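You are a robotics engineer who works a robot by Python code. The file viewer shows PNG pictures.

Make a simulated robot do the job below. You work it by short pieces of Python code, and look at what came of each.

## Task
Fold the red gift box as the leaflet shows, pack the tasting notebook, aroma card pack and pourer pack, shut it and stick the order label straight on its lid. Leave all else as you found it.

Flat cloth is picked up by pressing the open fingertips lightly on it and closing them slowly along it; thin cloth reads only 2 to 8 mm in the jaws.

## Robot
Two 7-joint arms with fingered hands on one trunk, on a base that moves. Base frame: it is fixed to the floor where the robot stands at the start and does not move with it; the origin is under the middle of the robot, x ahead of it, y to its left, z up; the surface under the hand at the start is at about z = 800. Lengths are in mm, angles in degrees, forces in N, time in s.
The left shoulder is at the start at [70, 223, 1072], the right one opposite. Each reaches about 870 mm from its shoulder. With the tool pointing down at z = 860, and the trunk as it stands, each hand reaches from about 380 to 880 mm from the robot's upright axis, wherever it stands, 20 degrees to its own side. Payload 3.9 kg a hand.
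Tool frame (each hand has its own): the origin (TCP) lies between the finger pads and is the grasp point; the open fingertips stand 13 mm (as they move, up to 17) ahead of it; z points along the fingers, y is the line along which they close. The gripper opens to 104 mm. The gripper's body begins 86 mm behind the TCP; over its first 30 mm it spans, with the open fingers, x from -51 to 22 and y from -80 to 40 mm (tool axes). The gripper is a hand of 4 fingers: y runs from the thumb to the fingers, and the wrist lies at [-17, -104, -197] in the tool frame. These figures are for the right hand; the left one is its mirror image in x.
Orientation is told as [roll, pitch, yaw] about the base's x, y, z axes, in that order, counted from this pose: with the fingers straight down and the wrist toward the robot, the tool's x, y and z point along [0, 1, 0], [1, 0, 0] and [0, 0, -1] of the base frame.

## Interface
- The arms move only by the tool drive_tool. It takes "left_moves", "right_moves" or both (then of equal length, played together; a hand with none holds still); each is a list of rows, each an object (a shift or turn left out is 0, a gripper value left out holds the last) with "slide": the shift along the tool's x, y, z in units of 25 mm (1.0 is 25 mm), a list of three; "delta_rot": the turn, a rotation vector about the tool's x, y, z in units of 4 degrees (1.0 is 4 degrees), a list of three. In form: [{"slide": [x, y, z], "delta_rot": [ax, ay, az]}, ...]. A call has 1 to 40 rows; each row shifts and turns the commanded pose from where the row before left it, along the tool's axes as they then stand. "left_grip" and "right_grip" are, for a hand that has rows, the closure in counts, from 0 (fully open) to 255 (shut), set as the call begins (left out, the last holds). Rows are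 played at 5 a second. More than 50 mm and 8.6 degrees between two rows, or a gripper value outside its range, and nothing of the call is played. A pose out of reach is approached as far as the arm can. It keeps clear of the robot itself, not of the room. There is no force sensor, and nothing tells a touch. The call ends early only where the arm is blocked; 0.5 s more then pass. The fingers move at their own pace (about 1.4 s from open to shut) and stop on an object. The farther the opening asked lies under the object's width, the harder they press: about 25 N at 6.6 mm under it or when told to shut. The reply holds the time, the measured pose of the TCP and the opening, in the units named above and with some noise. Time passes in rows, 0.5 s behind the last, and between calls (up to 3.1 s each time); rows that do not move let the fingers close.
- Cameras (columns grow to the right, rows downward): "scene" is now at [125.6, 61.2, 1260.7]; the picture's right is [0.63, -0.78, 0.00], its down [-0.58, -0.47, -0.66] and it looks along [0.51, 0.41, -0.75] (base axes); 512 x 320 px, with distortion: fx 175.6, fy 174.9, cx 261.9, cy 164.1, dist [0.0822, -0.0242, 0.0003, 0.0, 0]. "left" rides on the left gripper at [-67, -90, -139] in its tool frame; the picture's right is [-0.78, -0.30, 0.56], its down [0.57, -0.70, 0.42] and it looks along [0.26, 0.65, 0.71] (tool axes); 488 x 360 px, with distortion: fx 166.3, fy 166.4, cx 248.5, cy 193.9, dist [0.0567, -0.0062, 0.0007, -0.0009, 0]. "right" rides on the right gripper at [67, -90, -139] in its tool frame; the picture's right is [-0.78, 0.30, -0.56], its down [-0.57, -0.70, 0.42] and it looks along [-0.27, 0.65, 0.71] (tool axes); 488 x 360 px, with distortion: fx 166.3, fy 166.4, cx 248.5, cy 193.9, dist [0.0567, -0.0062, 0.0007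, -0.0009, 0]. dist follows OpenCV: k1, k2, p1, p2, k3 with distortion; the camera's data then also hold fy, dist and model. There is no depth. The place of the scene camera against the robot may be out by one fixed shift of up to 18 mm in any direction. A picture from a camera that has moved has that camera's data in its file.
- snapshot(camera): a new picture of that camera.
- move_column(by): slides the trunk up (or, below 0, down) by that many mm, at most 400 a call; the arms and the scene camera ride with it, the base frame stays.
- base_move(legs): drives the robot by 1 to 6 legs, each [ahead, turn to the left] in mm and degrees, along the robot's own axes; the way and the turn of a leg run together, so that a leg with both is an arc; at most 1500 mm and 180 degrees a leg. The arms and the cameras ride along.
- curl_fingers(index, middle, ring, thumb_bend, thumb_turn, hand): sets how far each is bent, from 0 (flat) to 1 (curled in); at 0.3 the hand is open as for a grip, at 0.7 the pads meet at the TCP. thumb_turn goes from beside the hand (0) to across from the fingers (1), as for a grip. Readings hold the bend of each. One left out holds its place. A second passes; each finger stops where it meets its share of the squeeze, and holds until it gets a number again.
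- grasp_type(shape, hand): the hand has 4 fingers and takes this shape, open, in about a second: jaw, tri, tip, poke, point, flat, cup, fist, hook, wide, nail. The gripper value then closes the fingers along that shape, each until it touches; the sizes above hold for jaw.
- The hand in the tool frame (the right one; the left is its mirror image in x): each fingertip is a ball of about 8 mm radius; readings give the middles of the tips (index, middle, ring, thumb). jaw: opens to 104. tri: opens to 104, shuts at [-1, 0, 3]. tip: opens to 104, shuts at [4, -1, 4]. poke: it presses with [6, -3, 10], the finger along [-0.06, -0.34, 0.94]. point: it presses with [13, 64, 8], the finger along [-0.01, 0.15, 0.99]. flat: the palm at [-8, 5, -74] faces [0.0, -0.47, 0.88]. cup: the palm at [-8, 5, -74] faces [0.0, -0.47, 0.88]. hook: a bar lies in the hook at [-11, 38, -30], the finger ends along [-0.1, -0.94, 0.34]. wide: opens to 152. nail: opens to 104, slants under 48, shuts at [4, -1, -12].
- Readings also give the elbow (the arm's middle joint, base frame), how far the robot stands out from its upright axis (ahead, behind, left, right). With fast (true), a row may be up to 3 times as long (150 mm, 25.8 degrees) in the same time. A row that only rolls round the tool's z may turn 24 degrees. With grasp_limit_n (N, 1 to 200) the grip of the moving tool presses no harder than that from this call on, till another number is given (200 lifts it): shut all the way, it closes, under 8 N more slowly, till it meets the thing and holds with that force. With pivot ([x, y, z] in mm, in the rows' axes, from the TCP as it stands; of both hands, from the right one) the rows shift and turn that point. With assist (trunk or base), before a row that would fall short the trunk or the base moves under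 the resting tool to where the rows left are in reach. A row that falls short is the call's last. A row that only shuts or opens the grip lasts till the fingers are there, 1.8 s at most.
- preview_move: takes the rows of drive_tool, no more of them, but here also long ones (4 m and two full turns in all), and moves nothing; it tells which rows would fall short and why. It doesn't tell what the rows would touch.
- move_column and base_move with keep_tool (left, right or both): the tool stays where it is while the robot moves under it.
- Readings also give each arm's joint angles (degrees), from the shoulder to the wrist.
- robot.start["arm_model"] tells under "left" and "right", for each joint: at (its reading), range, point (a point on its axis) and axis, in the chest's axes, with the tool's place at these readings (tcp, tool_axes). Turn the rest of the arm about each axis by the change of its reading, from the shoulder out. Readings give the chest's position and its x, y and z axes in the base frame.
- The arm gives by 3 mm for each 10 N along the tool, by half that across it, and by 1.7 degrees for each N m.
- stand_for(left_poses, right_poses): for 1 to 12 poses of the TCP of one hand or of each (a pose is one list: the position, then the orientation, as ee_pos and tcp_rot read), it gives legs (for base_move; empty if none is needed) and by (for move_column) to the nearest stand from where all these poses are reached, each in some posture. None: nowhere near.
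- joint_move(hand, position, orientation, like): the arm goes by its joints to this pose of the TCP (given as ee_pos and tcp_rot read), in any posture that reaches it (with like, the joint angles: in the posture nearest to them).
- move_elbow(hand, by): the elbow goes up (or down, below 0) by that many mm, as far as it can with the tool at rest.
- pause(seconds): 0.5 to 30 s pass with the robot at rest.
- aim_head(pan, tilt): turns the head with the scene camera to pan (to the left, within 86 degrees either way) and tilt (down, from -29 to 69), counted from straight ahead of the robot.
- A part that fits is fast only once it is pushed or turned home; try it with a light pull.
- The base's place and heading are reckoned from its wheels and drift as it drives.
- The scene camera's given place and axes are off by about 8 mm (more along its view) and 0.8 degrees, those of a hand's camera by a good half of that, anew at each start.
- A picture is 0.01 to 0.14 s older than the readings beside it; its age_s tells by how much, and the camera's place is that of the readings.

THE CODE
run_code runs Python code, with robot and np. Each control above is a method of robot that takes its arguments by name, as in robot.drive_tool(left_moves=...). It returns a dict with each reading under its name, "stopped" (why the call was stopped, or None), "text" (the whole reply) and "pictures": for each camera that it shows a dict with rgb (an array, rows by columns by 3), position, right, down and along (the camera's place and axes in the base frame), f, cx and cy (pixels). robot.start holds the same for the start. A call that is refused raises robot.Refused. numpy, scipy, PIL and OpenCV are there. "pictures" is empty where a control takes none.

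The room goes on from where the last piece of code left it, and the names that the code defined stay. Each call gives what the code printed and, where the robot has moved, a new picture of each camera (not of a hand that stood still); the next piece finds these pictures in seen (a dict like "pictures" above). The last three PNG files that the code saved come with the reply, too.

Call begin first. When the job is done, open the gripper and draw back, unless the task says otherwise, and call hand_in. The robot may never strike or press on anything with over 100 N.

Request:
begin()

```text
The code runs in /workdir/runs/start0.
t: 0.0
left_ee_pos: [361.1, 487.7, 1090.7]
left_tcp_rot: [-0.1, 0.0, -0.1]
left_gripper_width: 103.7
left_shape: jaw
left_bend: [0.3, 0.3, 0.3, 0.3, 0.98]
left_fingertips: [[-12.0, 59.3, 2.6], [10.9, 60.5, 4.4], [35.7, 60.3, 0.1], [0.6, -59.8, 1.4]]
left_joint angles: [-1.3, 66.6, 58.6, 124.7, 84.6, -114.6, 15.4]
left_elbow: [79.2, 500.6, 979.0]
right_ee_pos: [613.6, 38.1, 1097.0]
right_tcp_rot: [0.1, 0.0, 0.0]
right_gripper_width: 103.5
right_shape: jaw
right_bend: [0.3, 0.3, 0.3, 0.3, 0.98]
right_fingertips: [[12.4, 58.3, 2.2], [-10.9, 60.5, 3.6], [-34.4, 59.0, -0.5], [0.3, -60.5, 1.3]]
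right_joint angles: [106.0, 39.6, -66.2, 70.5, -104.4, 87.1, -126.8]
right_elbow: [354.3, -268.1, 1209.3]
trunk travel left (down, up): [-525.0, 415.0]
robot x, y, heading: [1.3, -4.3, 0.2]
stands out: [692.0, 235.0, 565.0, 341.0]
chest position: [0.5, 0.7, 1071.6]
chest axes: [[1.0, 0.0, -0.0002], [0.0, 1.0, -0.0002], [0.0002, 0.0002, 1.0]]
head pan, tilt: [39.0, 48.7]
at 0 s; pictures: scene, right, left
```

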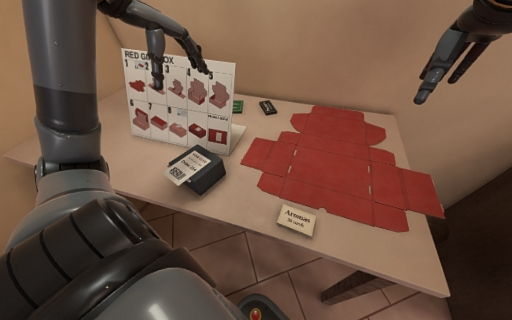

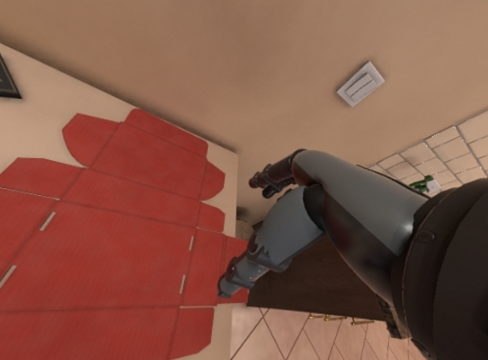

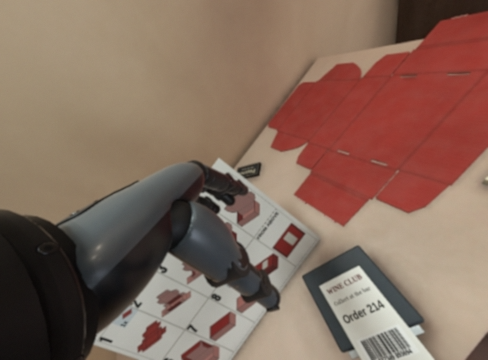

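```python
import cv2, os
from PIL import Image
print(robot.start.keys())
print(robot.start['arm_model'])
for k,p in robot.start['pictures'].items():
    print(k,{a:b for a,b in p.items() if a!='rgb'})
def up(p,name,s=3,crop=None):
    im=p['rgb'] if isinstance(p,dict) else p
    if crop: im=im[crop[1]:crop[3],crop[0]:crop[2]]
    im=cv2.resize(im,None,fx=s,fy=s,interpolation=cv2.INTER_CUBIC)
    Image.fromarray(im).save(name)
up(robot.start['pictures']['scene'],'a.png',3)
up(robot.start['pictures']['scene'],'b.png',8,(110,40,290,200))
print(os.listdir('.'))
```

```text
dict_keys(['stopped', 'text', 't', 'left_ee_pos', 'left_tcp_rot', 'left_gripper_width', 'left_shape', 'left_bend', 'left_fingertips', 'left_joint angles', 'left_elbow', 'right_ee_pos', 'right_tcp_rot', 'right_gripper_width', 'right_shape', 'right_bend', 'right_fingertips', 'right_joint angles', 'right_elbow', 'trunk travel left (down, up)', 'robot x, y, heading', 'stands out', 'chest position', 'chest axes', 'head pan, tilt', 'pictures', 'arm_model'])
{'left': {'at': [-1.34, 66.6, 58.55, 124.71, 84.55, -114.58, 15.37], 'range': [[-66.0, 170.0], [-23.0, 147.0], [-147.0, 147.0], [2.0, 144.0], [-164.0, 164.0], [-115.0, 115.0], [-172.0, 172.0]], 'point': [[69.8, 153.4, 0.1], [69.4, 222.9, 0.1], [68.0, 302.5, -34.3], [81.0, 498.5, -91.6], [138.7, 500.4, 5.5], [256.0, 503.9, 214.7], [289.1, 503.9, 170.7]], 'axis': [[0.0, -0.9553, -0.2957], [0.9997, 0.0069, -0.0222], [0.0151, -0.9178, 0.3968], [0.8437, -0.2013, -0.4977], [-0.4497, 0.2412, -0.86], [-0.2117, -0.9642, -0.1597], [-0.602, -0.0001, 0.7985]], 'slides': [False, False, False, False, False, False, False], 'tcp': [360.5, 487.1, 18.1], 'tool_axes': [[0.0, 1.0, 0.0001], [1.0, 0.0, 0.0002], [0.0002, 0.0001, -1.0]]}, 'right': {'at': [106.01, 39.59, -66.17, 70.5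, -104.36, 87.13, -126.76], 'range': [[-66.0, 170.0], [-23.0, 147.0], [-147.0, 147.0], [2.0, 144.0], [-164.0, 164.0], [-115.0, 115.0], [-172.0, 172.0]], 'point': [[69.8, -153.7, 0.1], [89.6, -215.5, 25.1], [166.7, -240.5, 56.0], [353.2, -270.6, 134.5], [431.3, -200.9, 177.3], [509.5, 21.3, 221.7], [542.6, 21.4, 177.8]], 'axis': [[0.0, -0.9554, 0.2954], [0.276, -0.2839, -0.9183], [0.8886, -0.2887, 0.3564], [-0.4005, -0.1097, 0.9097], [0.5074, 0.8001, 0.3198], [-0.6398, 0.5985, -0.4822], [0.6019, 0.0001, -0.7986]], 'slides': [False, False, False, False, False, False, False], 'tcp': [614.0, 38.2, 25.2], 'tool_axes': [[0.0, 1.0, 0.0001], [1.0, 0.0, 0.0001], [0.0001, 0.0001, -1.0]]}}
scene {'position': array([ 125.6,   61.2, 1260.7]), 'right': array([ 0.6291, -0.7773,  0.    ]), 'down': array([-0.5844, -0.473 , -0.6594]), 'along': array([ 0.5126,  0.4148, -0.7518]), 'f': 175.6, 'cx': 261.9, 'cy': 164.1, 'fy': 174.9, 'dist': array([ 0.0822, -0.0242,  0.0003,  0.    ,  0.    ]), 'model': 'radial', 'age_s': 0.023}
right {'position': array([ 525.2,  105.3, 1236.8]), 'right': array([ 0.2964, -0.7757,  0.5572]), 'down': array([-0.7016, -0.5727, -0.424 ]), 'along': array([ 0.648 , -0.2652, -0.714 ]), 'f': 166.3, 'cx': 248.5, 'cy': 193.9, 'fy': 166.4, 'dist': array([ 0.0567, -0.0062,  0.0007, -0.0009,  0.    ]), 'model': 'radial', 'age_s': 0.052}
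left {'position': array([ 271. ,  421. , 1230.1]), 'right': array([-0.2958, -0.7748, -0.5587]), 'down': array([-0.6999,  0.5738, -0.4252]), 'along': array([ 0.65  ,  0.2653, -0.7121]), 'f': 166.3, 'cx': 248.5, 'cy': 193.9, 'fy': 166.4, 'dist': array([ 0.0567, -0.0062,  0.0007, -0.0009,  0.    ]), 'model': 'radial', 'age_s': 0.03}
['now.json', '.link', '.new', 'a.png', '.mark', '.shown', 'printed.txt', 'pics', 'b.png']
at 0 s; pictures: a.png, b.png
```

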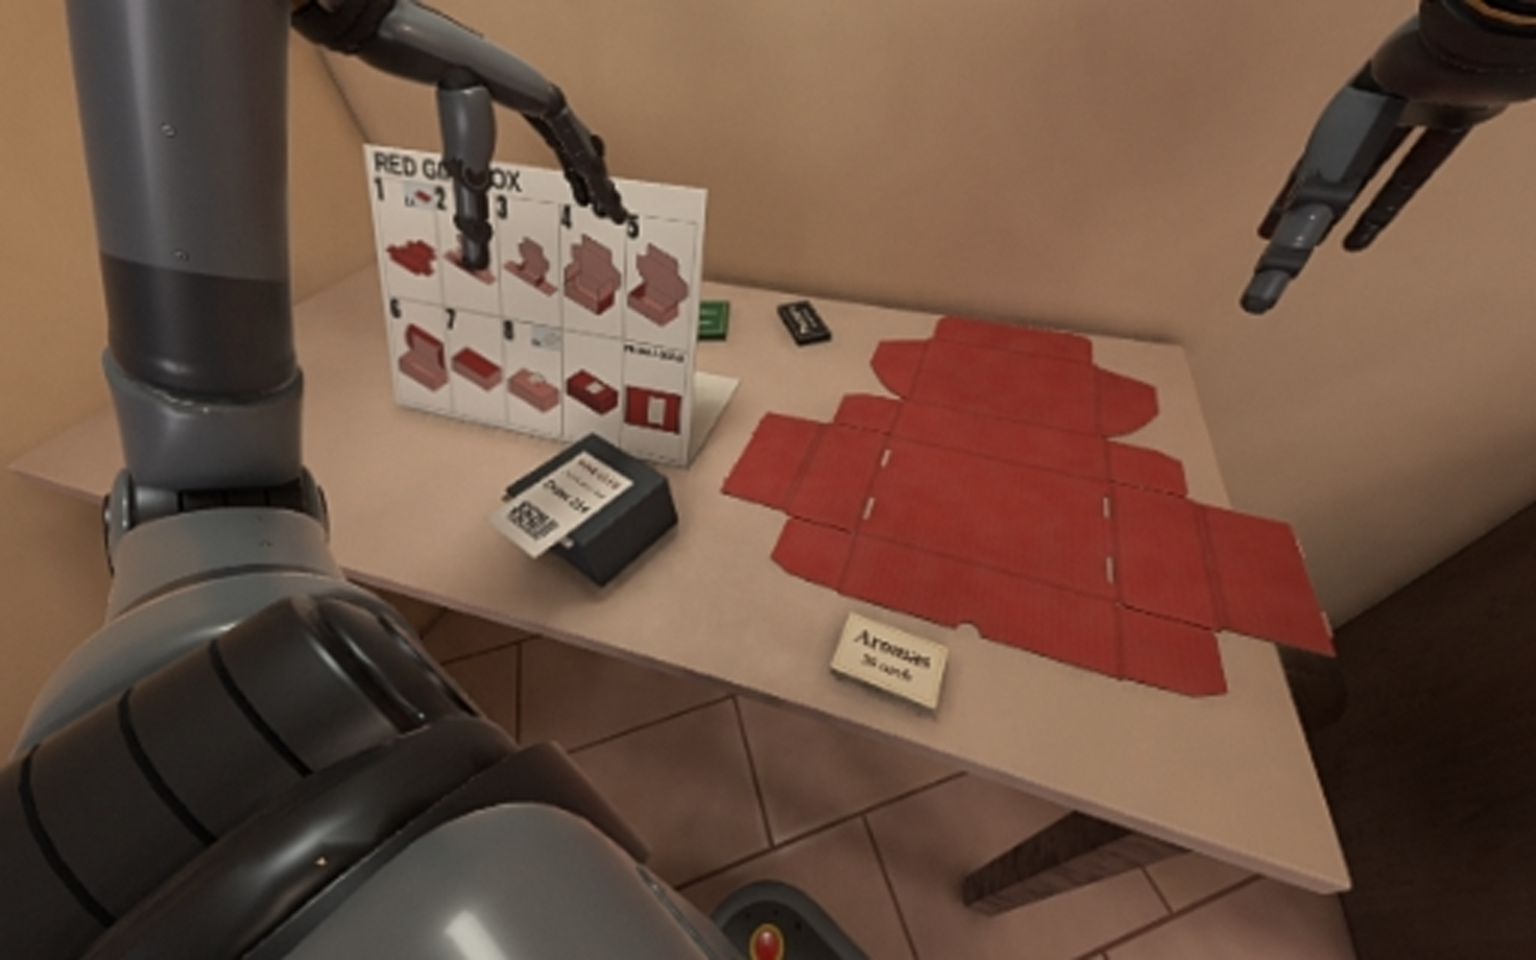

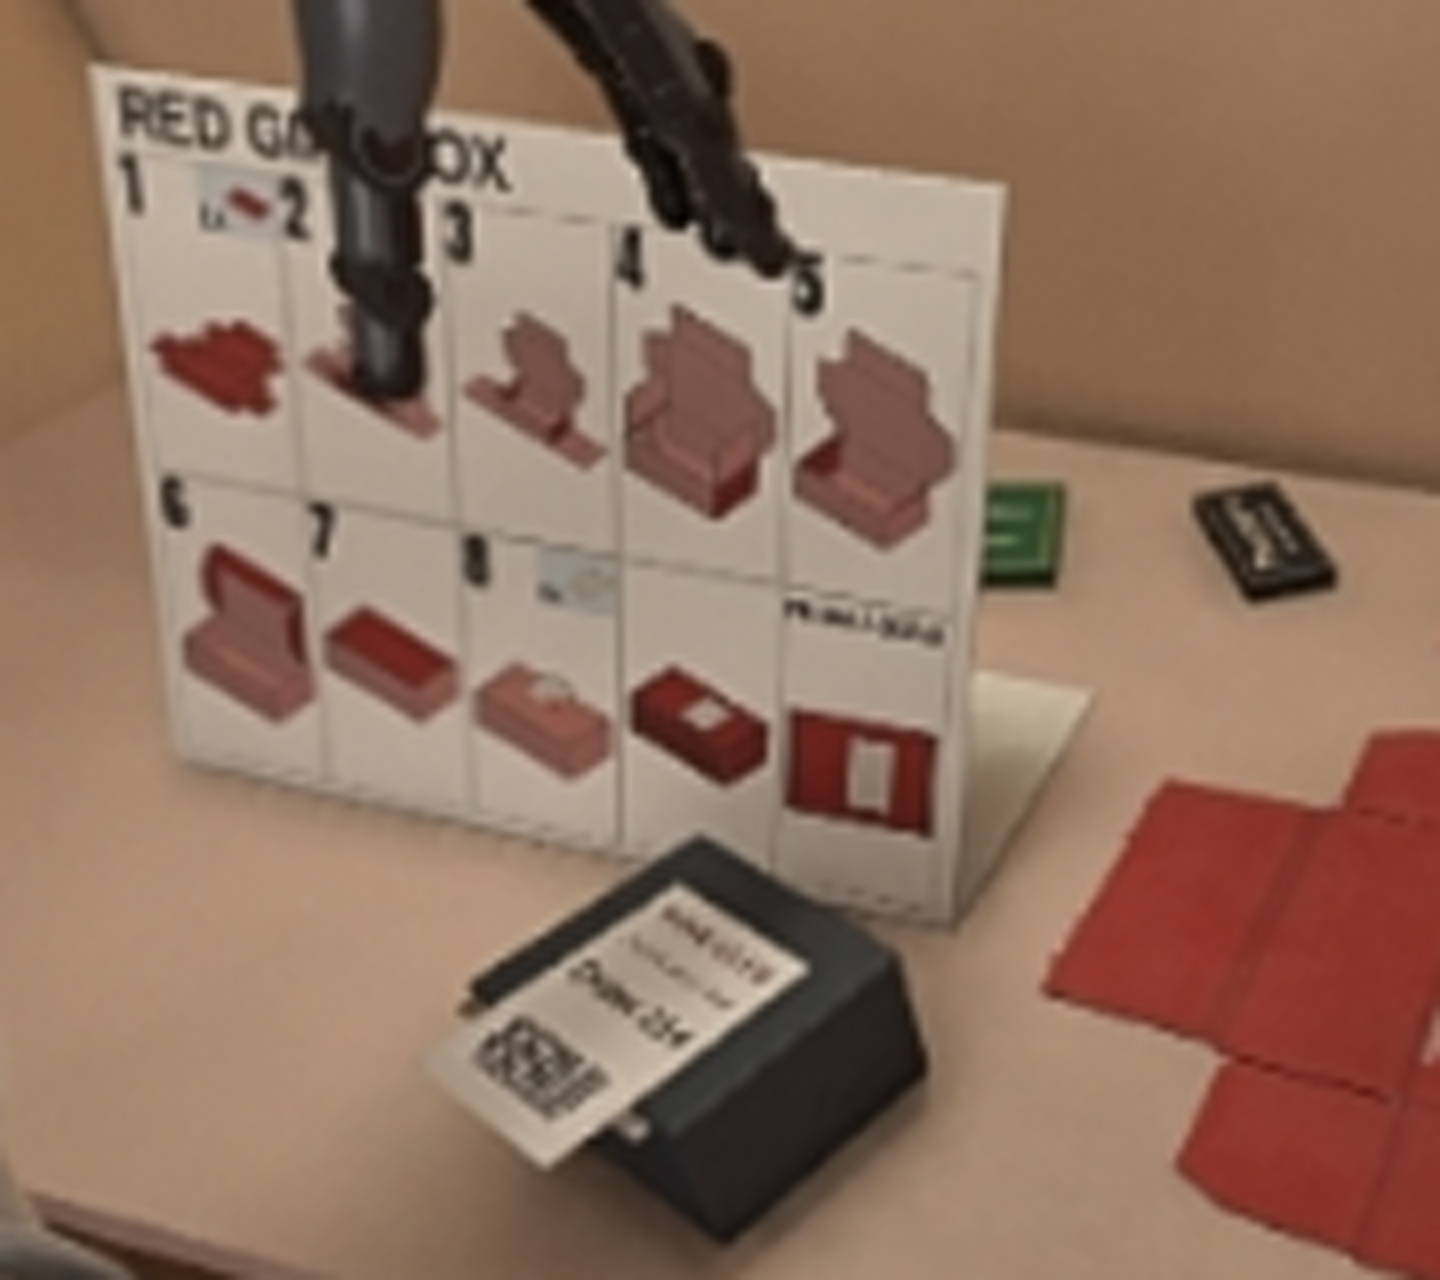

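```python
import time
lib = r'''
import numpy as np, cv2, time
from PIL import Image
from scipy.spatial.transform import Rotation as Rot
R0=np.array([[0,1,0],[1,0,0],[0,0,-1]],float).T
def rpy2R(r): return Rot.from_euler('xyz',r,degrees=True).as_matrix()@R0
def R2rpy(R): return Rot.from_matrix(R@R0.T).as_euler('xyz',degrees=True)
def up(p,name,s=3,crop=None,grid=0):
    im=p['rgb'] if isinstance(p,dict) else p
    x0=y0=0
    if crop:
        im=im[crop[1]:crop[3],crop[0]:crop[2]]; x0,y0=crop[:2]
    h,w=im.shape[:2]
    im=cv2.resize(im,None,fx=s,fy=s,interpolation=cv2.INTER_CUBIC).copy()
    if grid:
        for x in range((x0//grid+1)*grid,x0+w,grid):
            X=int((x-x0+0.5)*s); cv2.line(im,(X,0),(X,8),(0,255,255),1); cv2.putText(im,str(x),(X-10,20),0,0.4,(0,255,255),1)
        for y in range((y0//grid+1)*grid,y0+h,grid):
            Y=int((y-y0+0.5)*s); cv2.line(im,(0,Y),(8,Y),(0,255,255),1); cv2.putText(im,str(y),(10,Y+4),0,0.4,(0,255,255),1)
    if name: Image.fromarray(im).save(name)
    return im
def Kof(p): return np.array([[p['f'],0,p['cx']],[0,p.get('fy',p['f']),p['cy']],[0,0,1.]])
def Rof(p): return np.array([p['right'],p['down'],p['along']],float)
def proj(p,P):
    P=np.asarray(P,float); sh=P.shape[:-1]
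    c=(P.reshape(-1,3)-p['position'])@Rof(p).T
    z=np.where(c[:,2]>1,c[:,2],np.nan)
    x=c[:,0]/z;y=c[:,1]/z
    k1,k2,p1,p2,k3=p['dist']; r2=x*x+y*y
    r2=np.where(r2>4.5,np.nan,r2)
    d=1+k1*r2+k2*r2*r2+k3*r2**3
    xd=x*d+2*p1*x*y+p2*(r2+2*x*x); yd=y*d+p1*(r2+2*y*y)+2*p2*x*y
    return np.stack([p['f']*xd+p['cx'],p['fy']*yd+p['cy']],-1).reshape(sh+(2,))
def ray(p,u,v):
    n=cv2.undistortPointsIter(np.array([[[u,v]]],float),Kof(p),np.array(p['dist'],float),None,None,(3,50,1e-8))[0,0]
    d=Rof(p).T@np.array([n[0],n[1],1.]); return d/np.linalg.norm(d)
def onz(p,u,v,z):
    d=ray(p,u,v); return p['position']+d*(z-p['position'][2])/d[2]
def tri(obs):
    A=np.zeros((3,3));b=np.zeros(3)
    for p,u,v in obs:
        d=ray(p,u,v); M=np.eye(3)-np.outer(d,d); A+=M;b+=M@p['position']
    X=np.linalg.solve(A,b)
    return X,[np.round(proj(p,X)-[u,v],1) for p,u,v in obs]
def planeview(p,o,ex,ey,w,h,s=2):
    a,b=np.meshgrid((np.arange(int(w*s))+.5)/s,(np.arange(int(h*s))+.5)/s)
    P=np.array(o)+a[...,None]*np.array(ex)+b[...,None]*np.array(ey)
    uv=np.nan_to_num(proj(p,P),nan=-10).astype(np.float32)
    return cv2.remap(p['rgb'],uv[...,0],uv[...,1],cv2.INTER_CUBIC)
def ortho(p,z,xr,yr,s=1.5,name=None,grid=50):
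    im=planeview(p,[xr[1],yr[1],z],[0,-1,0],[-1,0,0],yr[1]-yr[0],xr[1]-xr[0],s).copy()
    ov=im.copy()
    if grid:
        for x in range(int(np.ceil(xr[0]/grid))*grid,int(xr[1]),grid):
            Y=int((xr[1]-x)*s); cv2.line(ov,(0,Y),(im.shape[1],Y),(0,255,255),1); cv2.putText(im,str(x),(2,Y-2),0,0.4,(0,255,255),1);cv2.putText(ov,str(x),(2,Y-2),0,0.4,(0,255,255),1)
        for y in range(int(np.ceil(yr[0]/grid))*grid,int(yr[1]),grid):
            X=int((yr[1]-y)*s); cv2.line(ov,(X,0),(X,im.shape[0]),(0,255,255),1); cv2.putText(im,str(y),(X+2,12),0,0.4,(0,255,255),1);cv2.putText(ov,str(y),(X+2,12),0,0.4,(0,255,255),1)
        im=cv2.addWeighted(im,.75,ov,.25,0)
    if name: Image.fromarray(im).save(name)
    return im
'''
open('lib.py','w').write(lib); exec(lib)
P0=robot.start['pictures']
ortho(P0['scene'],800,(100,1100),(-300,1200),1,'a.png',100)
ortho(P0['right'],800,(100,1100),(-300,1200),1,'b.png',100)
ortho(P0['left'],800,(100,1100),(-300,1200),1,'c.png',100)
```

```text
at 0 s; pictures: a.png, b.png, c.png
```

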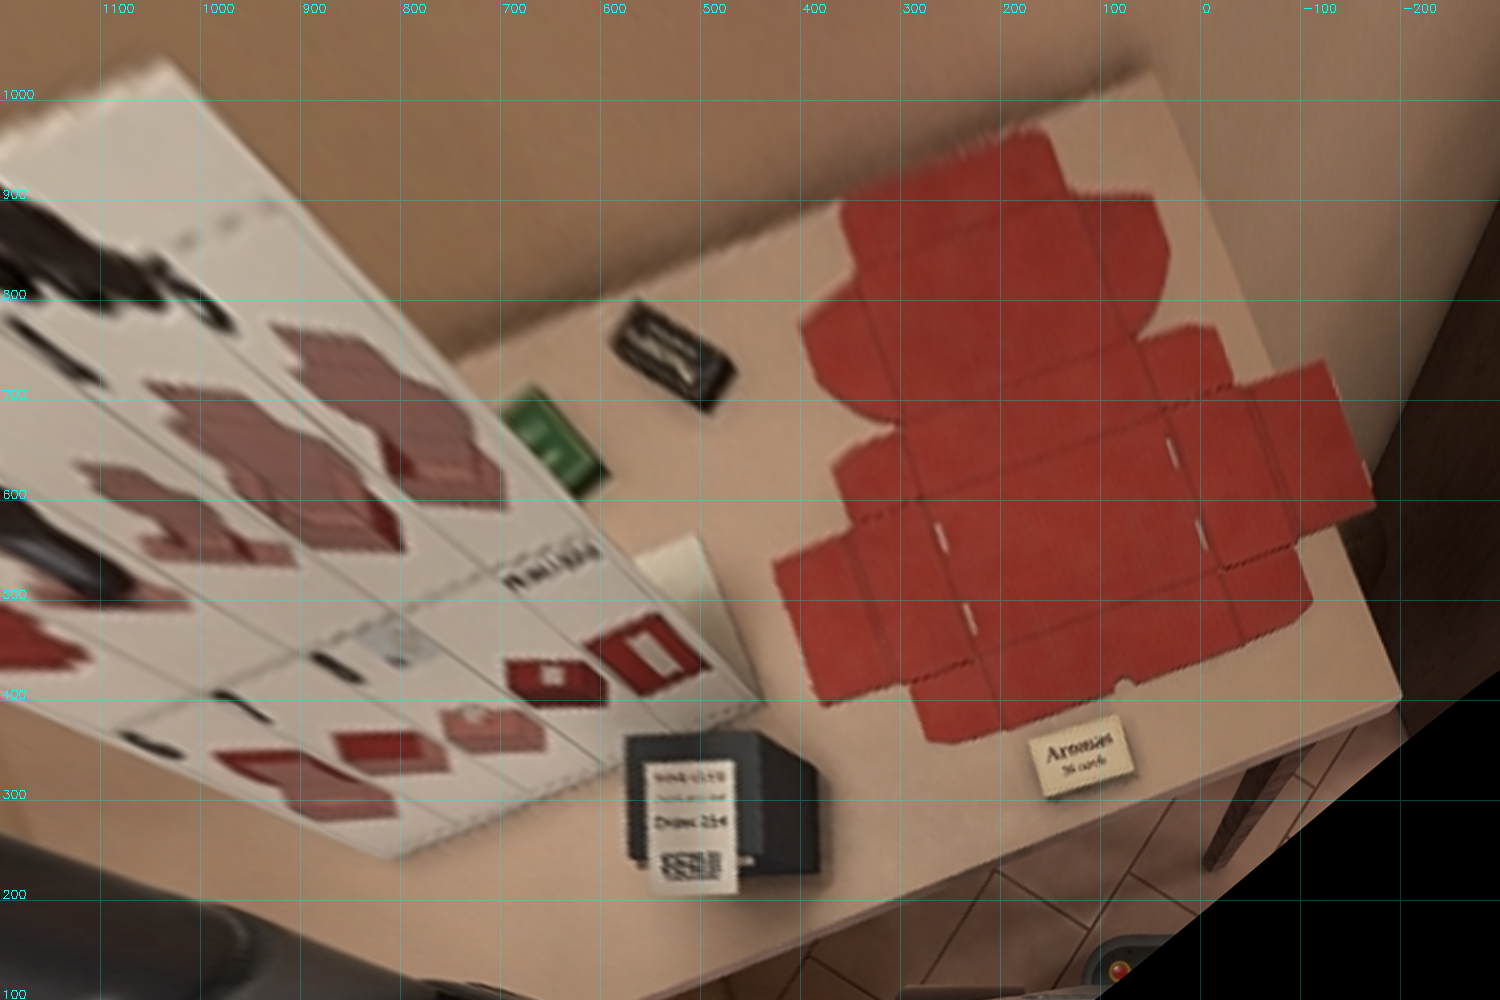

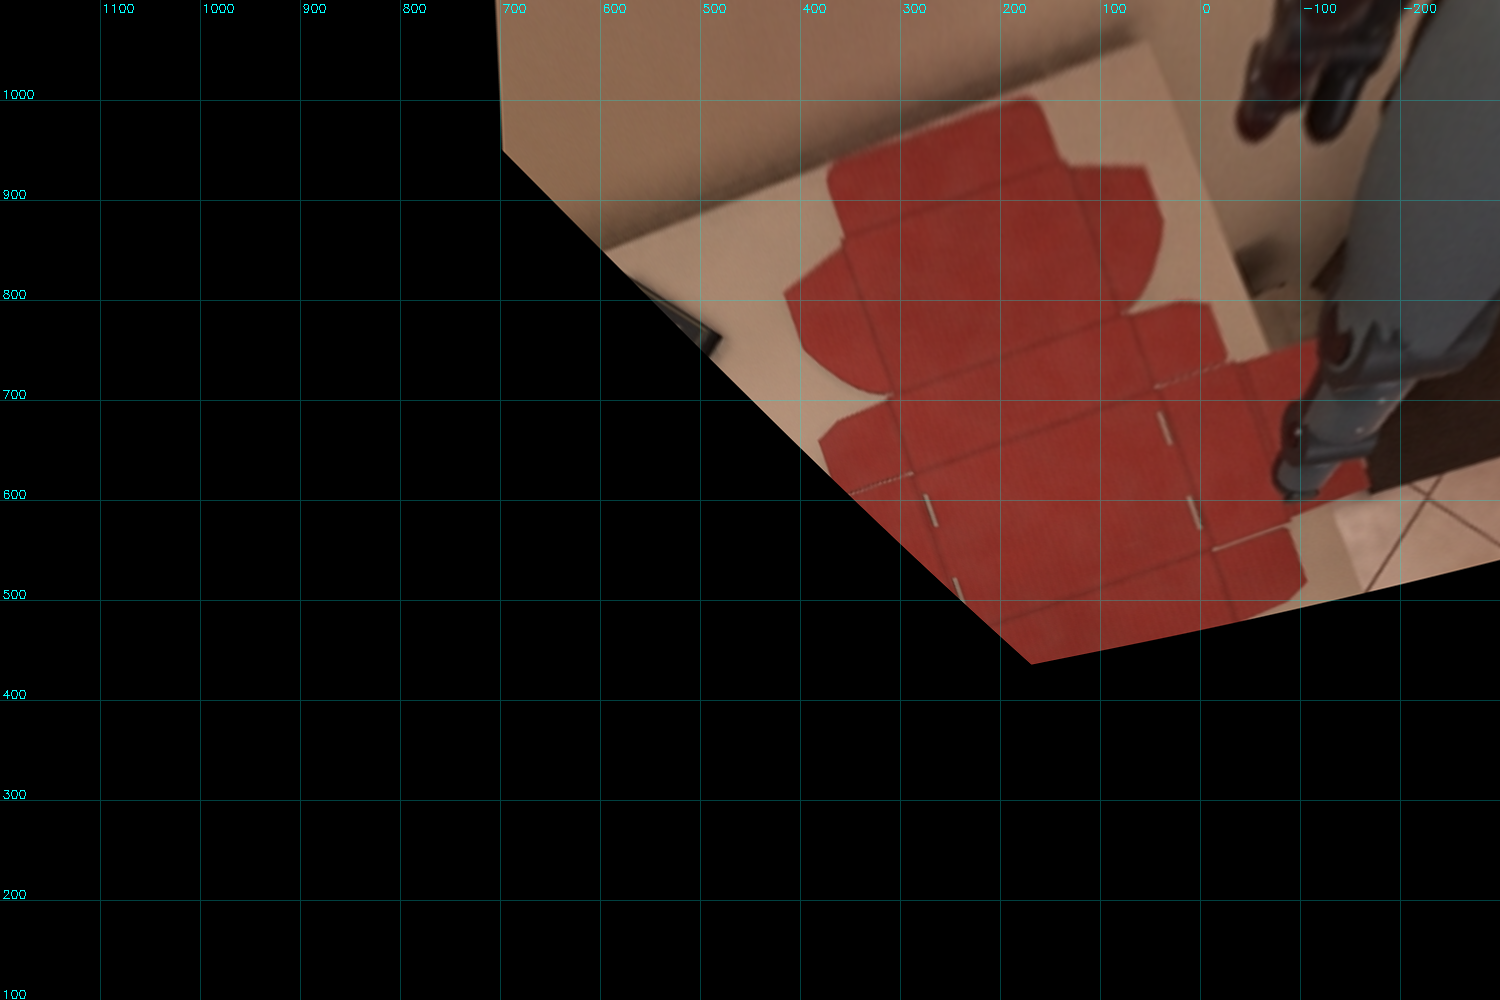

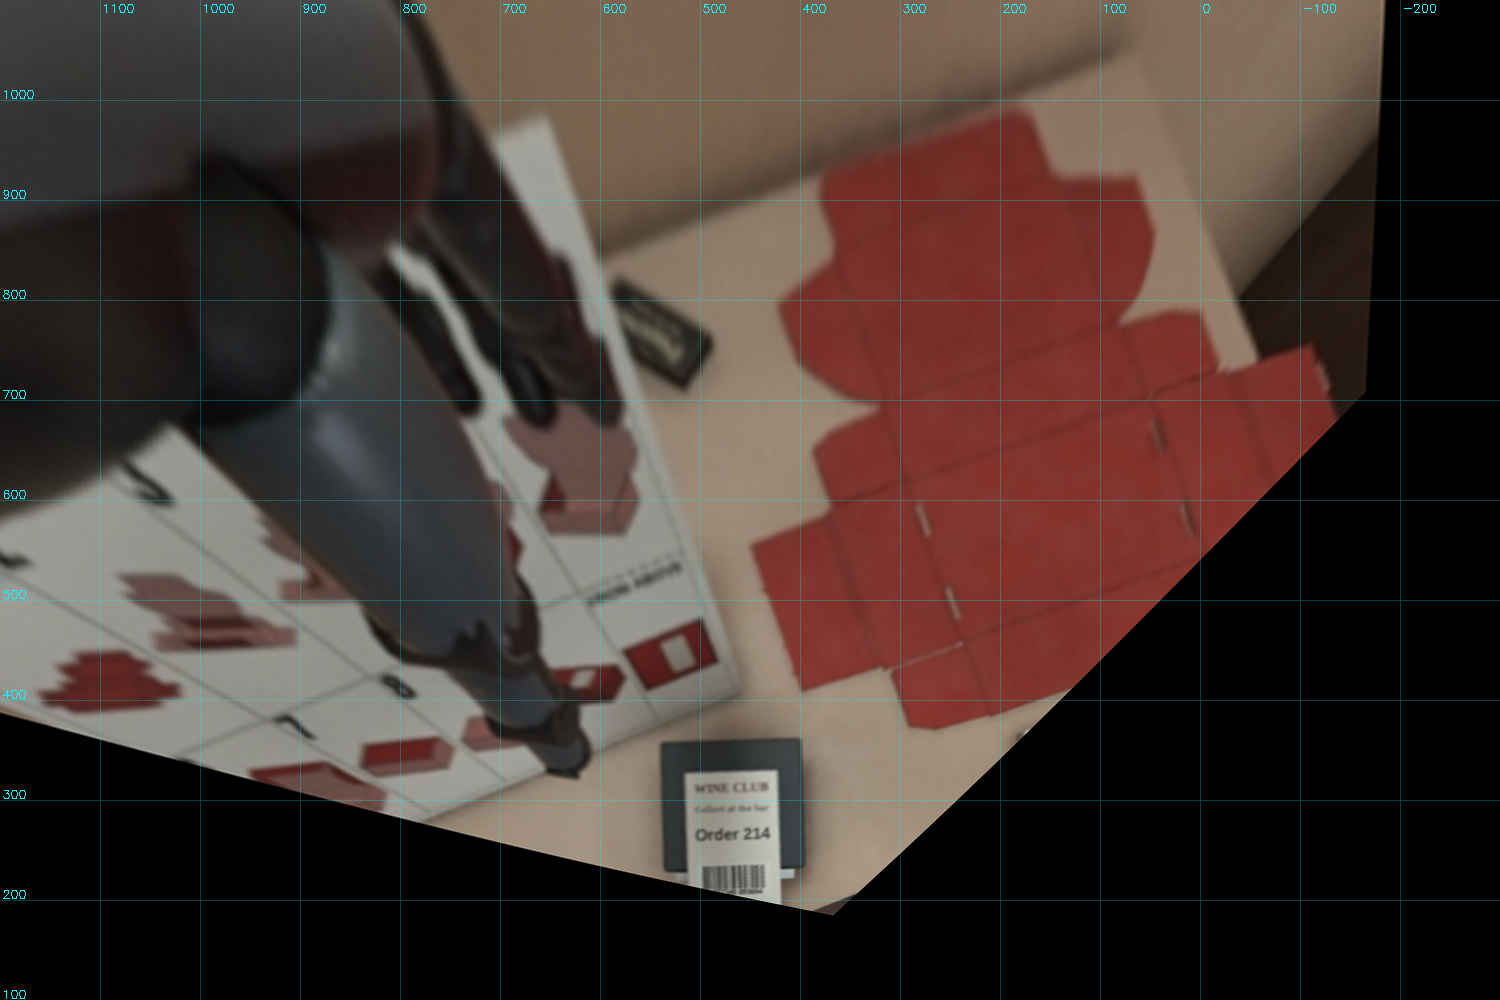

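```python
S,L,Rr=P0['scene'],P0['left'],P0['right']
print('leaflet top right',tri([(S,235,63),(L,219,158)]))
print('leaflet bottom right',tri([(S,229,155),(L,319,239)]))
print('label corner', tri([(S,210.7,160.5),(L,360,265)]), tri([(S,194.5,150),(L,319,286)]))
print('table corner', tri([(S,394,115),(Rr,238,153),(L,316,59)]))
lib2 = r'''
ST={'r':robot.start}
CMD={}
def rd(): return ST['r']
def meas(h):
    r=rd(); return np.array(r[h+'_ee_pos'],float), rpy2R(r[h+'_tcp_rot'])
def sync(h=None):
    for k in ([h] if h else ['left','right']): CMD[k]=meas(k)
def upd(r):
    ST['r']=r
    if r.get('stopped'): print('STOPPED:',r['stopped'])
    return r
def interp(a,b,step,rstep,n=None):
    (p0,Ra),(p1,Rb)=a,b
    rv=Rot.from_matrix(Ra.T@Rb).as_rotvec()
    if n is None: n=max(1,int(np.ceil(max(np.linalg.norm(p1-p0)/step,np.degrees(np.linalg.norm(rv))/rstep)-1e-6)))
    return [(p0+(p1-p0)*i/n,Ra@Rot.from_rotvec(rv*i/n).as_matrix()) for i in range(1,n+1)]
def nsteps(a,b,step,rstep):
    return len(interp(a,b,step,rstep))
def torows(start,poses):
    rows=[];p,R=start
    for q,Q in poses:
        rows.append({'slide':[float(v) for v in R.T@(q-p)/25],'delta_rot':[float(v) for v in np.degrees(Rot.from_matrix(R.T@Q).as_rotvec())/4]})
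        p,R=q,Q
    return rows
'''
open('lib2.py','w').write(lib2); exec(lib2); sync()
print(robot.start['text'][:300])
import inspect
print([m for m in dir(robot) if not m.startswith('_')])
```

```text
leaflet top right (array([ 555.91834172,  515.91148323, 1048.77851852]), [array([ 0.7, -2. ]), array([1.7, 2.5])])
leaflet bottom right (array([418.21439602, 462.31745849, 768.18475147]), [array([ 0.1, -0.1]), array([0.1, 0.2])])
label corner (array([318.98191309, 421.64141202, 850.21216846]), [array([ 0.9, -0.4]), array([0.7, 1.9])]) (array([318.29074516, 505.26789093, 844.63327425]), [array([ 0.6, -0.2]), array([0.3, 1.3])])
table corner (array([1108.39314368,   45.9332406 ,  764.28087127]), [array([ 0.1, -1. ]), array([0.4, 1. ]), array([-0.3,  0.9])])
t: 0.0
left_ee_pos: [361.1, 487.7, 1090.7]
left_tcp_rot: [-0.1, 0.0, -0.1]
left_gripper_width: 103.7
left_shape: jaw
left_bend: [0.3, 0.3, 0.3, 0.3, 0.98]
left_fingertips: [[-12.0, 59.3, 2.6], [10.9, 60.5, 4.4], [35.7, 60.3, 0.1], [0.6, -59.8, 1.4]]
left_joint angles: [-1.3, 66.6, 58.6, 124.7, 84.6,
['Refused', 'start']
at 0 s; pictures: none, as the robot has not moved
```

```python
lib3 = r'''
def play(L=None,R=None,lg=None,rg=None,quiet=False,**kw):
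    """L,R: lists of (p,Rm) poses in base frame"""
    n=max(len(L or []),len(R or []))
    if L: L=list(L)+[L[-1]]*(n-len(L))
    if R: R=list(R)+[R[-1]]*(n-len(R))
    r=None
    for i in range(0,n,40):
        a=dict(kw)
        if L:
            a['left_moves']=torows(CMD['left'],L[i:i+40])
            if lg is not None: a['left_grip']=lg
        if R:
            a['right_moves']=torows(CMD['right'],R[i:i+40])
            if rg is not None: a['right_grip']=rg
        r=upd(robot.drive_tool(**a))
        if L: CMD['left']=L[i:i+40][-1]
        if R: CMD['right']=R[i:i+40][-1]
        if r.get('stopped'):
            print(r['text'][:400])
            if L: sync('left')
            if R: sync('right')
            break
    if not quiet:
        for h,u in (('left',L),('right',R)):
            if u: rep(h)
    return r
def rep(h):
    p,Rm=meas(h); c,C=CMD[h]
    print(h,'T pos',np.round(toT(p),1),'rpy',np.round(R2rpy(TR.T@Rm),1),'err',np.round(TR.T@(p-c),1),'%.1fdeg'%np.degrees(Rot.from_matrix(C.T@Rm).magnitude()),'w',rd()[h+'_gripper_width'],'q',np.round(rd()[h+'_joint angles']).astype(int).tolist())
TH=19.0
TR=Rot.from_euler('z',TH,degrees=True).as_matrix()
def toT(p): return np.asarray(p,float)@TR
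def toB(p): return np.asarray(p,float)@TR.T
def PT(p,r):
    r=np.asarray(r,float)
    return (toB(p), TR@(rpy2R(r) if r.shape==(3,) else r))
def cmdT(h): return toT(CMD[h][0]), TR.T@CMD[h][1]
def measT(h):
    p,R=meas(h); return toT(p),TR.T@R
def go(L=None,R=None,step=30,rstep=6,**kw):
    """L,R : (pos, rpy or matrix) in T frame, or list of such"""
    if L is not None and not isinstance(L,list): L=[L]
    if R is not None and not isinstance(R,list): R=[R]
    m=max(len(L or []),len(R or []))
    if L: L=L+[L[-1]]*(m-len(L))
    if R: R=R+[R[-1]]*(m-len(R))
    pl=[];pr=[];cl=CMD['left'];cr=CMD['right']
    for i in range(m):
        n=1
        if L: tl=PT(*L[i]); n=max(n,nsteps(cl,tl,step,rstep))
        if R: tr=PT(*R[i]); n=max(n,nsteps(cr,tr,step,rstep))
        if L: pl+=interp(cl,tl,0,0,n); cl=tl
        if R: pr+=interp(cr,tr,0,0,n); cr=tr
    return play(pl or None,pr or None,**kw)
def prev(h,poses,step=30,rstep=6):
    if not isinstance(poses,list): poses=[poses]
    r=robot.preview_move(**{h+'_moves':torows(CMD[h],[PT(*q) for q in poses])})
    return r['text']
def camT(p):
    q=dict(p)
    for k in ('position','right','down','along'): q[k]=toT(p[k])
    return q
SN=[]
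def snap(c):
    r=upd(robot.snapshot(camera=c)); p=camT(r['pictures'][c]); p['cam']=c; p['rd']={k:v for k,v in r.items() if k not in('pictures','text')}
    SN.append(p); p['id']=len(SN)-1
    return p
'''
open('lib3.py','w').write(lib3); exec(lib3)
r=upd(robot.base_move(legs=[[0,19]])); print(r['text']); sync()
r=upd(robot.aim_head(pan=0,tilt=45)); print(r.keys())
```

```text
t: 2.0
left_ee_pos: [182.2, 577.3, 1089.9]
left_tcp_rot: [0.0, -0.1, 19.0]
left_gripper_width: 103.7
left_shape: jaw
left_bend: [0.3, 0.3, 0.3, 0.3, 0.98]
left_fingertips: [[-12.0, 59.3, 2.6], [10.9, 60.5, 4.4], [35.7, 60.3, 0.1], [0.6, -59.8, 1.4]]
left_joint angles: [-1.3, 66.6, 58.6, 124.6, 84.6, -114.6, 15.3]
left_elbow: [-86.8, 496.6, 983.8]
right_ee_pos: [569.4, 235.8, 1096.2]
right_tcp_rot: [0.0, 0.0, 19.1]
right_gripper_width: 103.5
right_shape: jaw
right_bend: [0.3, 0.3, 0.3, 0.3, 0.98]
right_fingertips: [[12.4, 58.3, 2.2], [-10.9, 60.5, 3.6], [-35.5, 60.1, 0.0], [0.3, -60.5, 1.3]]
right_joint angles: [106.0, 39.6, -66.2, 70.4, -104.4, 87.1, -126.8]
right_elbow: [421.2, -142.4, 1206.7]
trunk travel left (down, up): [-525.0, 415.0]
robot x, y, heading: [-1.0, 0.2, 19.0]
stands out: [692.0, 243.0, 564.0, 342.0]
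chest position: [0.6, 0.5, 1071.6]
chest axes: [[0.9454, 0.3258, -0.0002], [-0.3258, 0.9454, 0.0002], [0.0003, -0.0001, 1.0]]
head pan, tilt: [39.0, 48.7]
dict_keys(['stopped', 'text', 't', 'left_ee_pos', 'left_tcp_rot', 'left_gripper_width', 'left_shape', 'left_bend', 'left_fingertips', 'left_joint angles', 'left_elbow', 'right_ee_pos', 'right_tcp_rot', 'right_gripper_width', 'right_shape', 'right_bend', 'right_fingertips', 'right_joint angles', 'right_elbow', 'trunk travel left (down, up)', 'robot x, y, heading', 'stands out', 'chest position', 'chest axes', 'head pan, tilt', 'pictures'])
at 4 s; pictures: scene, right, left
```

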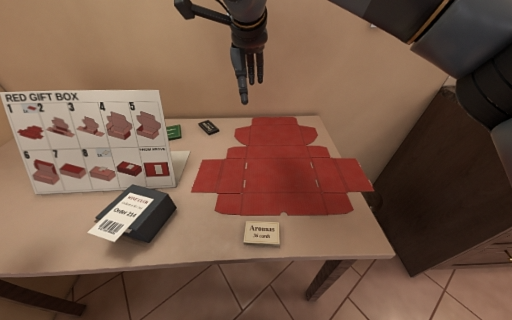

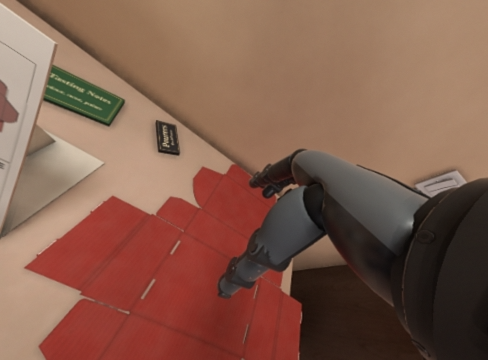

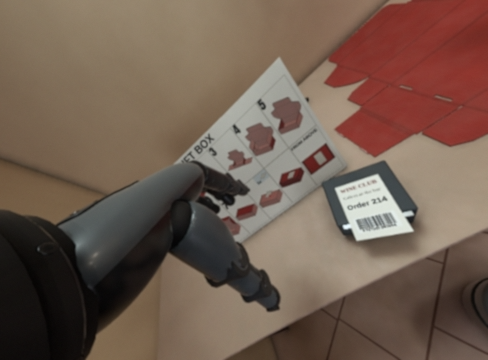

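```python
s0=snap('scene'); r0=snap('right'); l0=snap('left')
print('leaflet TR',tri([(s0,159,90),(r0,56,42),(l0,280,57)]))
print('leaflet BR',tri([(s0,175,187),(l0,346,171)]))
print('leaflet TL',tri([(s0,1,92),(camT(S),121.5,48.5)]))
print('leaflet BL',tri([(s0,35,194),(camT(S),131.5,135.5)]))
CAMOFF={'left':np.array([-67,-90,-139.]),'right':np.array([67,-90,-139.])}
def campose(h,c,rpy):
    R=rpy2R(rpy); return (np.array(c)-R@CAMOFF[h],rpy)
upd(robot.grasp_type(shape='fist',hand='left'))
t=campose('left',[350,450,1080],[0,-15,20]); print(t)
print(prev('left',t))
```

```text
leaflet TR (array([ 695.91753337,  303.3328684 , 1050.80707832]), [array([ 0.6, -3.8]), array([-3.1,  8. ]), array([-1.2,  2.7])])
leaflet BR (array([535.70859601, 301.22273157, 773.30764442]), [array([ 0.2, -0.5]), array([0.3, 0.6])])
leaflet TL (array([770.95402949, 880.74049131, 993.82944912]), [array([-0.,  0.]), array([ 0., -0.])])
leaflet BL (array([535.77018578, 782.54456296, 734.63083628]), [array([0.4, 0.5]), array([-0.2, -0.4])])
(array([442.58149201, 554.99681809, 969.03002421]), [0, -15, 20])
every row is in reach
left fingertips at the last pose, as now bent (base frame): [[228.0, 652.0, 1017.0], [214.0, 666.0, 1020.0], [199.0, 678.0, 1023.0], [264.0, 660.0, 993.0]]
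at 5 s; pictures: scene, left
```

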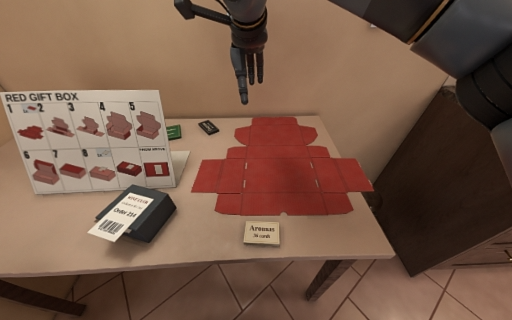

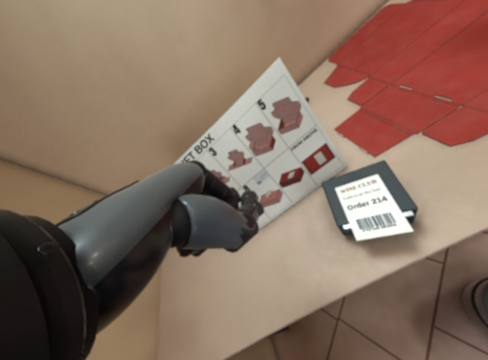

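```python
t=campose('left',[420,470,1050],[0,-20,35]); print(t)
go(L=t)
l1=snap('left')
LO=np.array([696,303,1051.]); LB=np.array([536,301,773.]); ey=(LB-LO)/np.linalg.norm(LB-LO)
def leaf(p,name,s=3): 
    im=planeview(p,LO+np.array([0,450,0])-ey*10,[0,-1,0],ey,470,345,s); Image.fromarray(im).save(name)
leaf(l1,'a.png')
```

```text
(array([489.79112403, 600.66016859, 950.16453861]), [0, -20, 35])
left T pos [489.9 601.4 950.3] rpy [ -0.2 -19.7  35.1] err [0.1 0.7 0.1] 0.4deg w 0.1 q [-12, 56, 30, 118, 30, -72, 38]
at 7 s; pictures: scene, left, a.png
```

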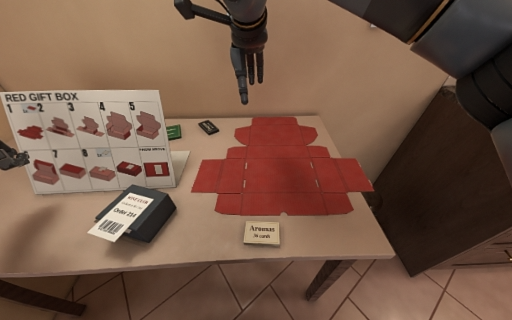

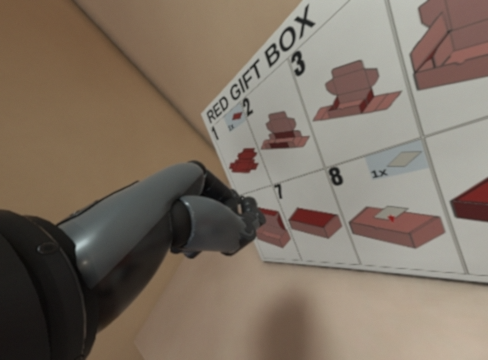

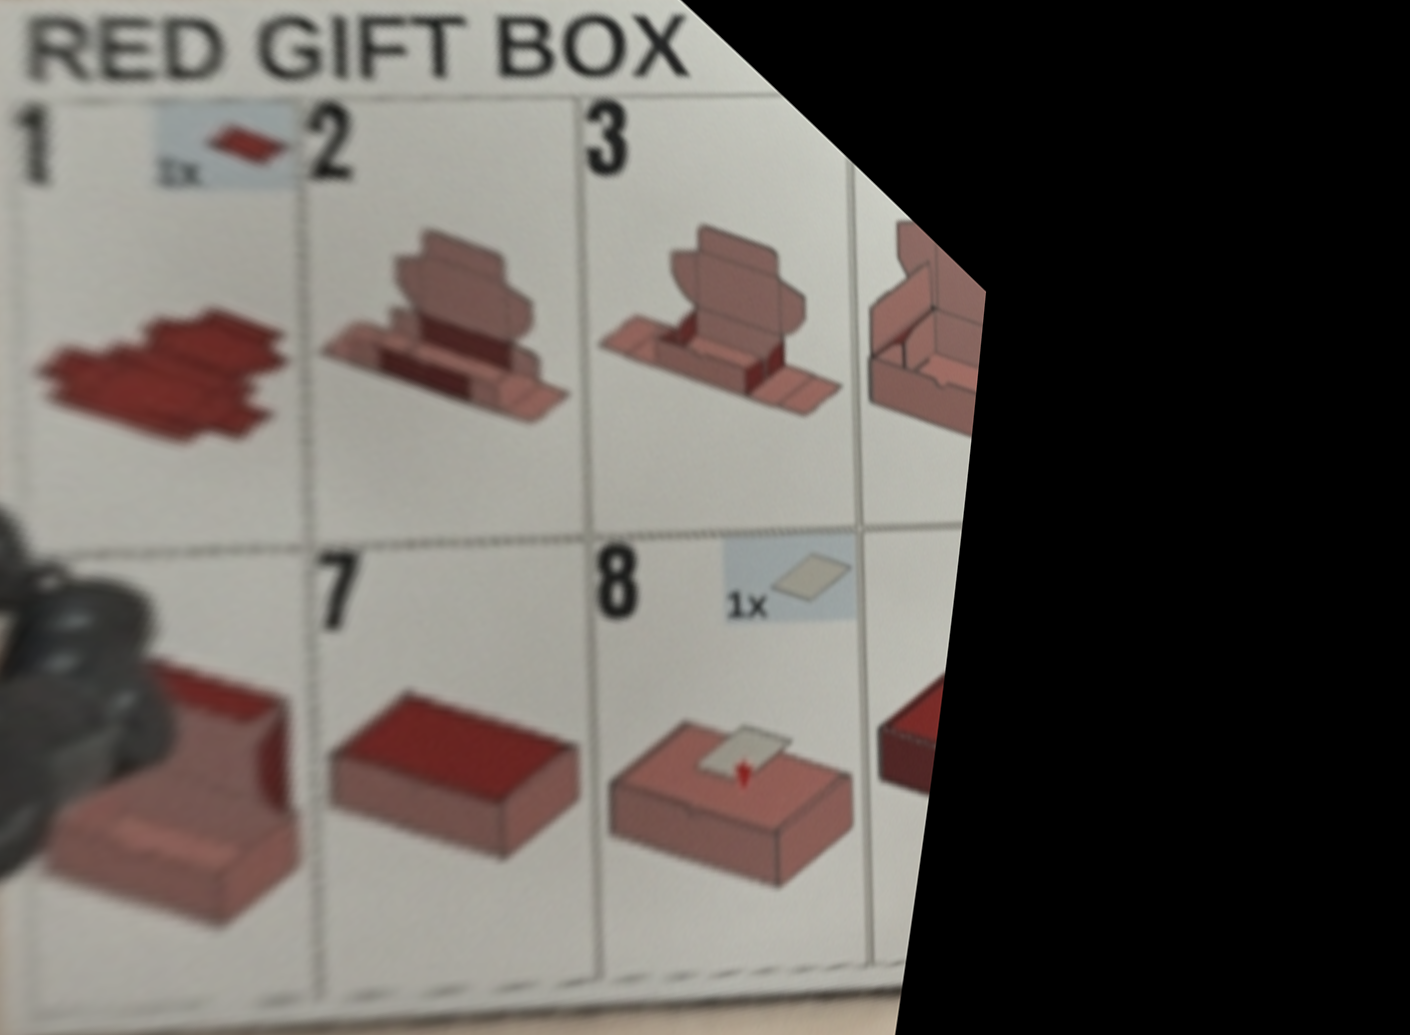

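```python
t=campose('left',[420,370,1050],[0,-20,25]); print(t)
go(L=t)
l2=snap('left')
im=planeview(l2,LO+np.array([0,280,0])-ey*10,[0,-1,0],ey,300,345,4); Image.fromarray(im).save('a.png')
```

```text
(array([511.4197402 , 486.55604553, 950.16453861]), [0, -20, 25])
left T pos [509.6 488.9 951.7] rpy [  0.2 -20.3  25.1] err [-1.8  2.4  1.5] 0.4deg w 0.1 q [-10, 56, 22, 130, 29, -75, 42]
at 8 s; pictures: scene, left, a.png
```

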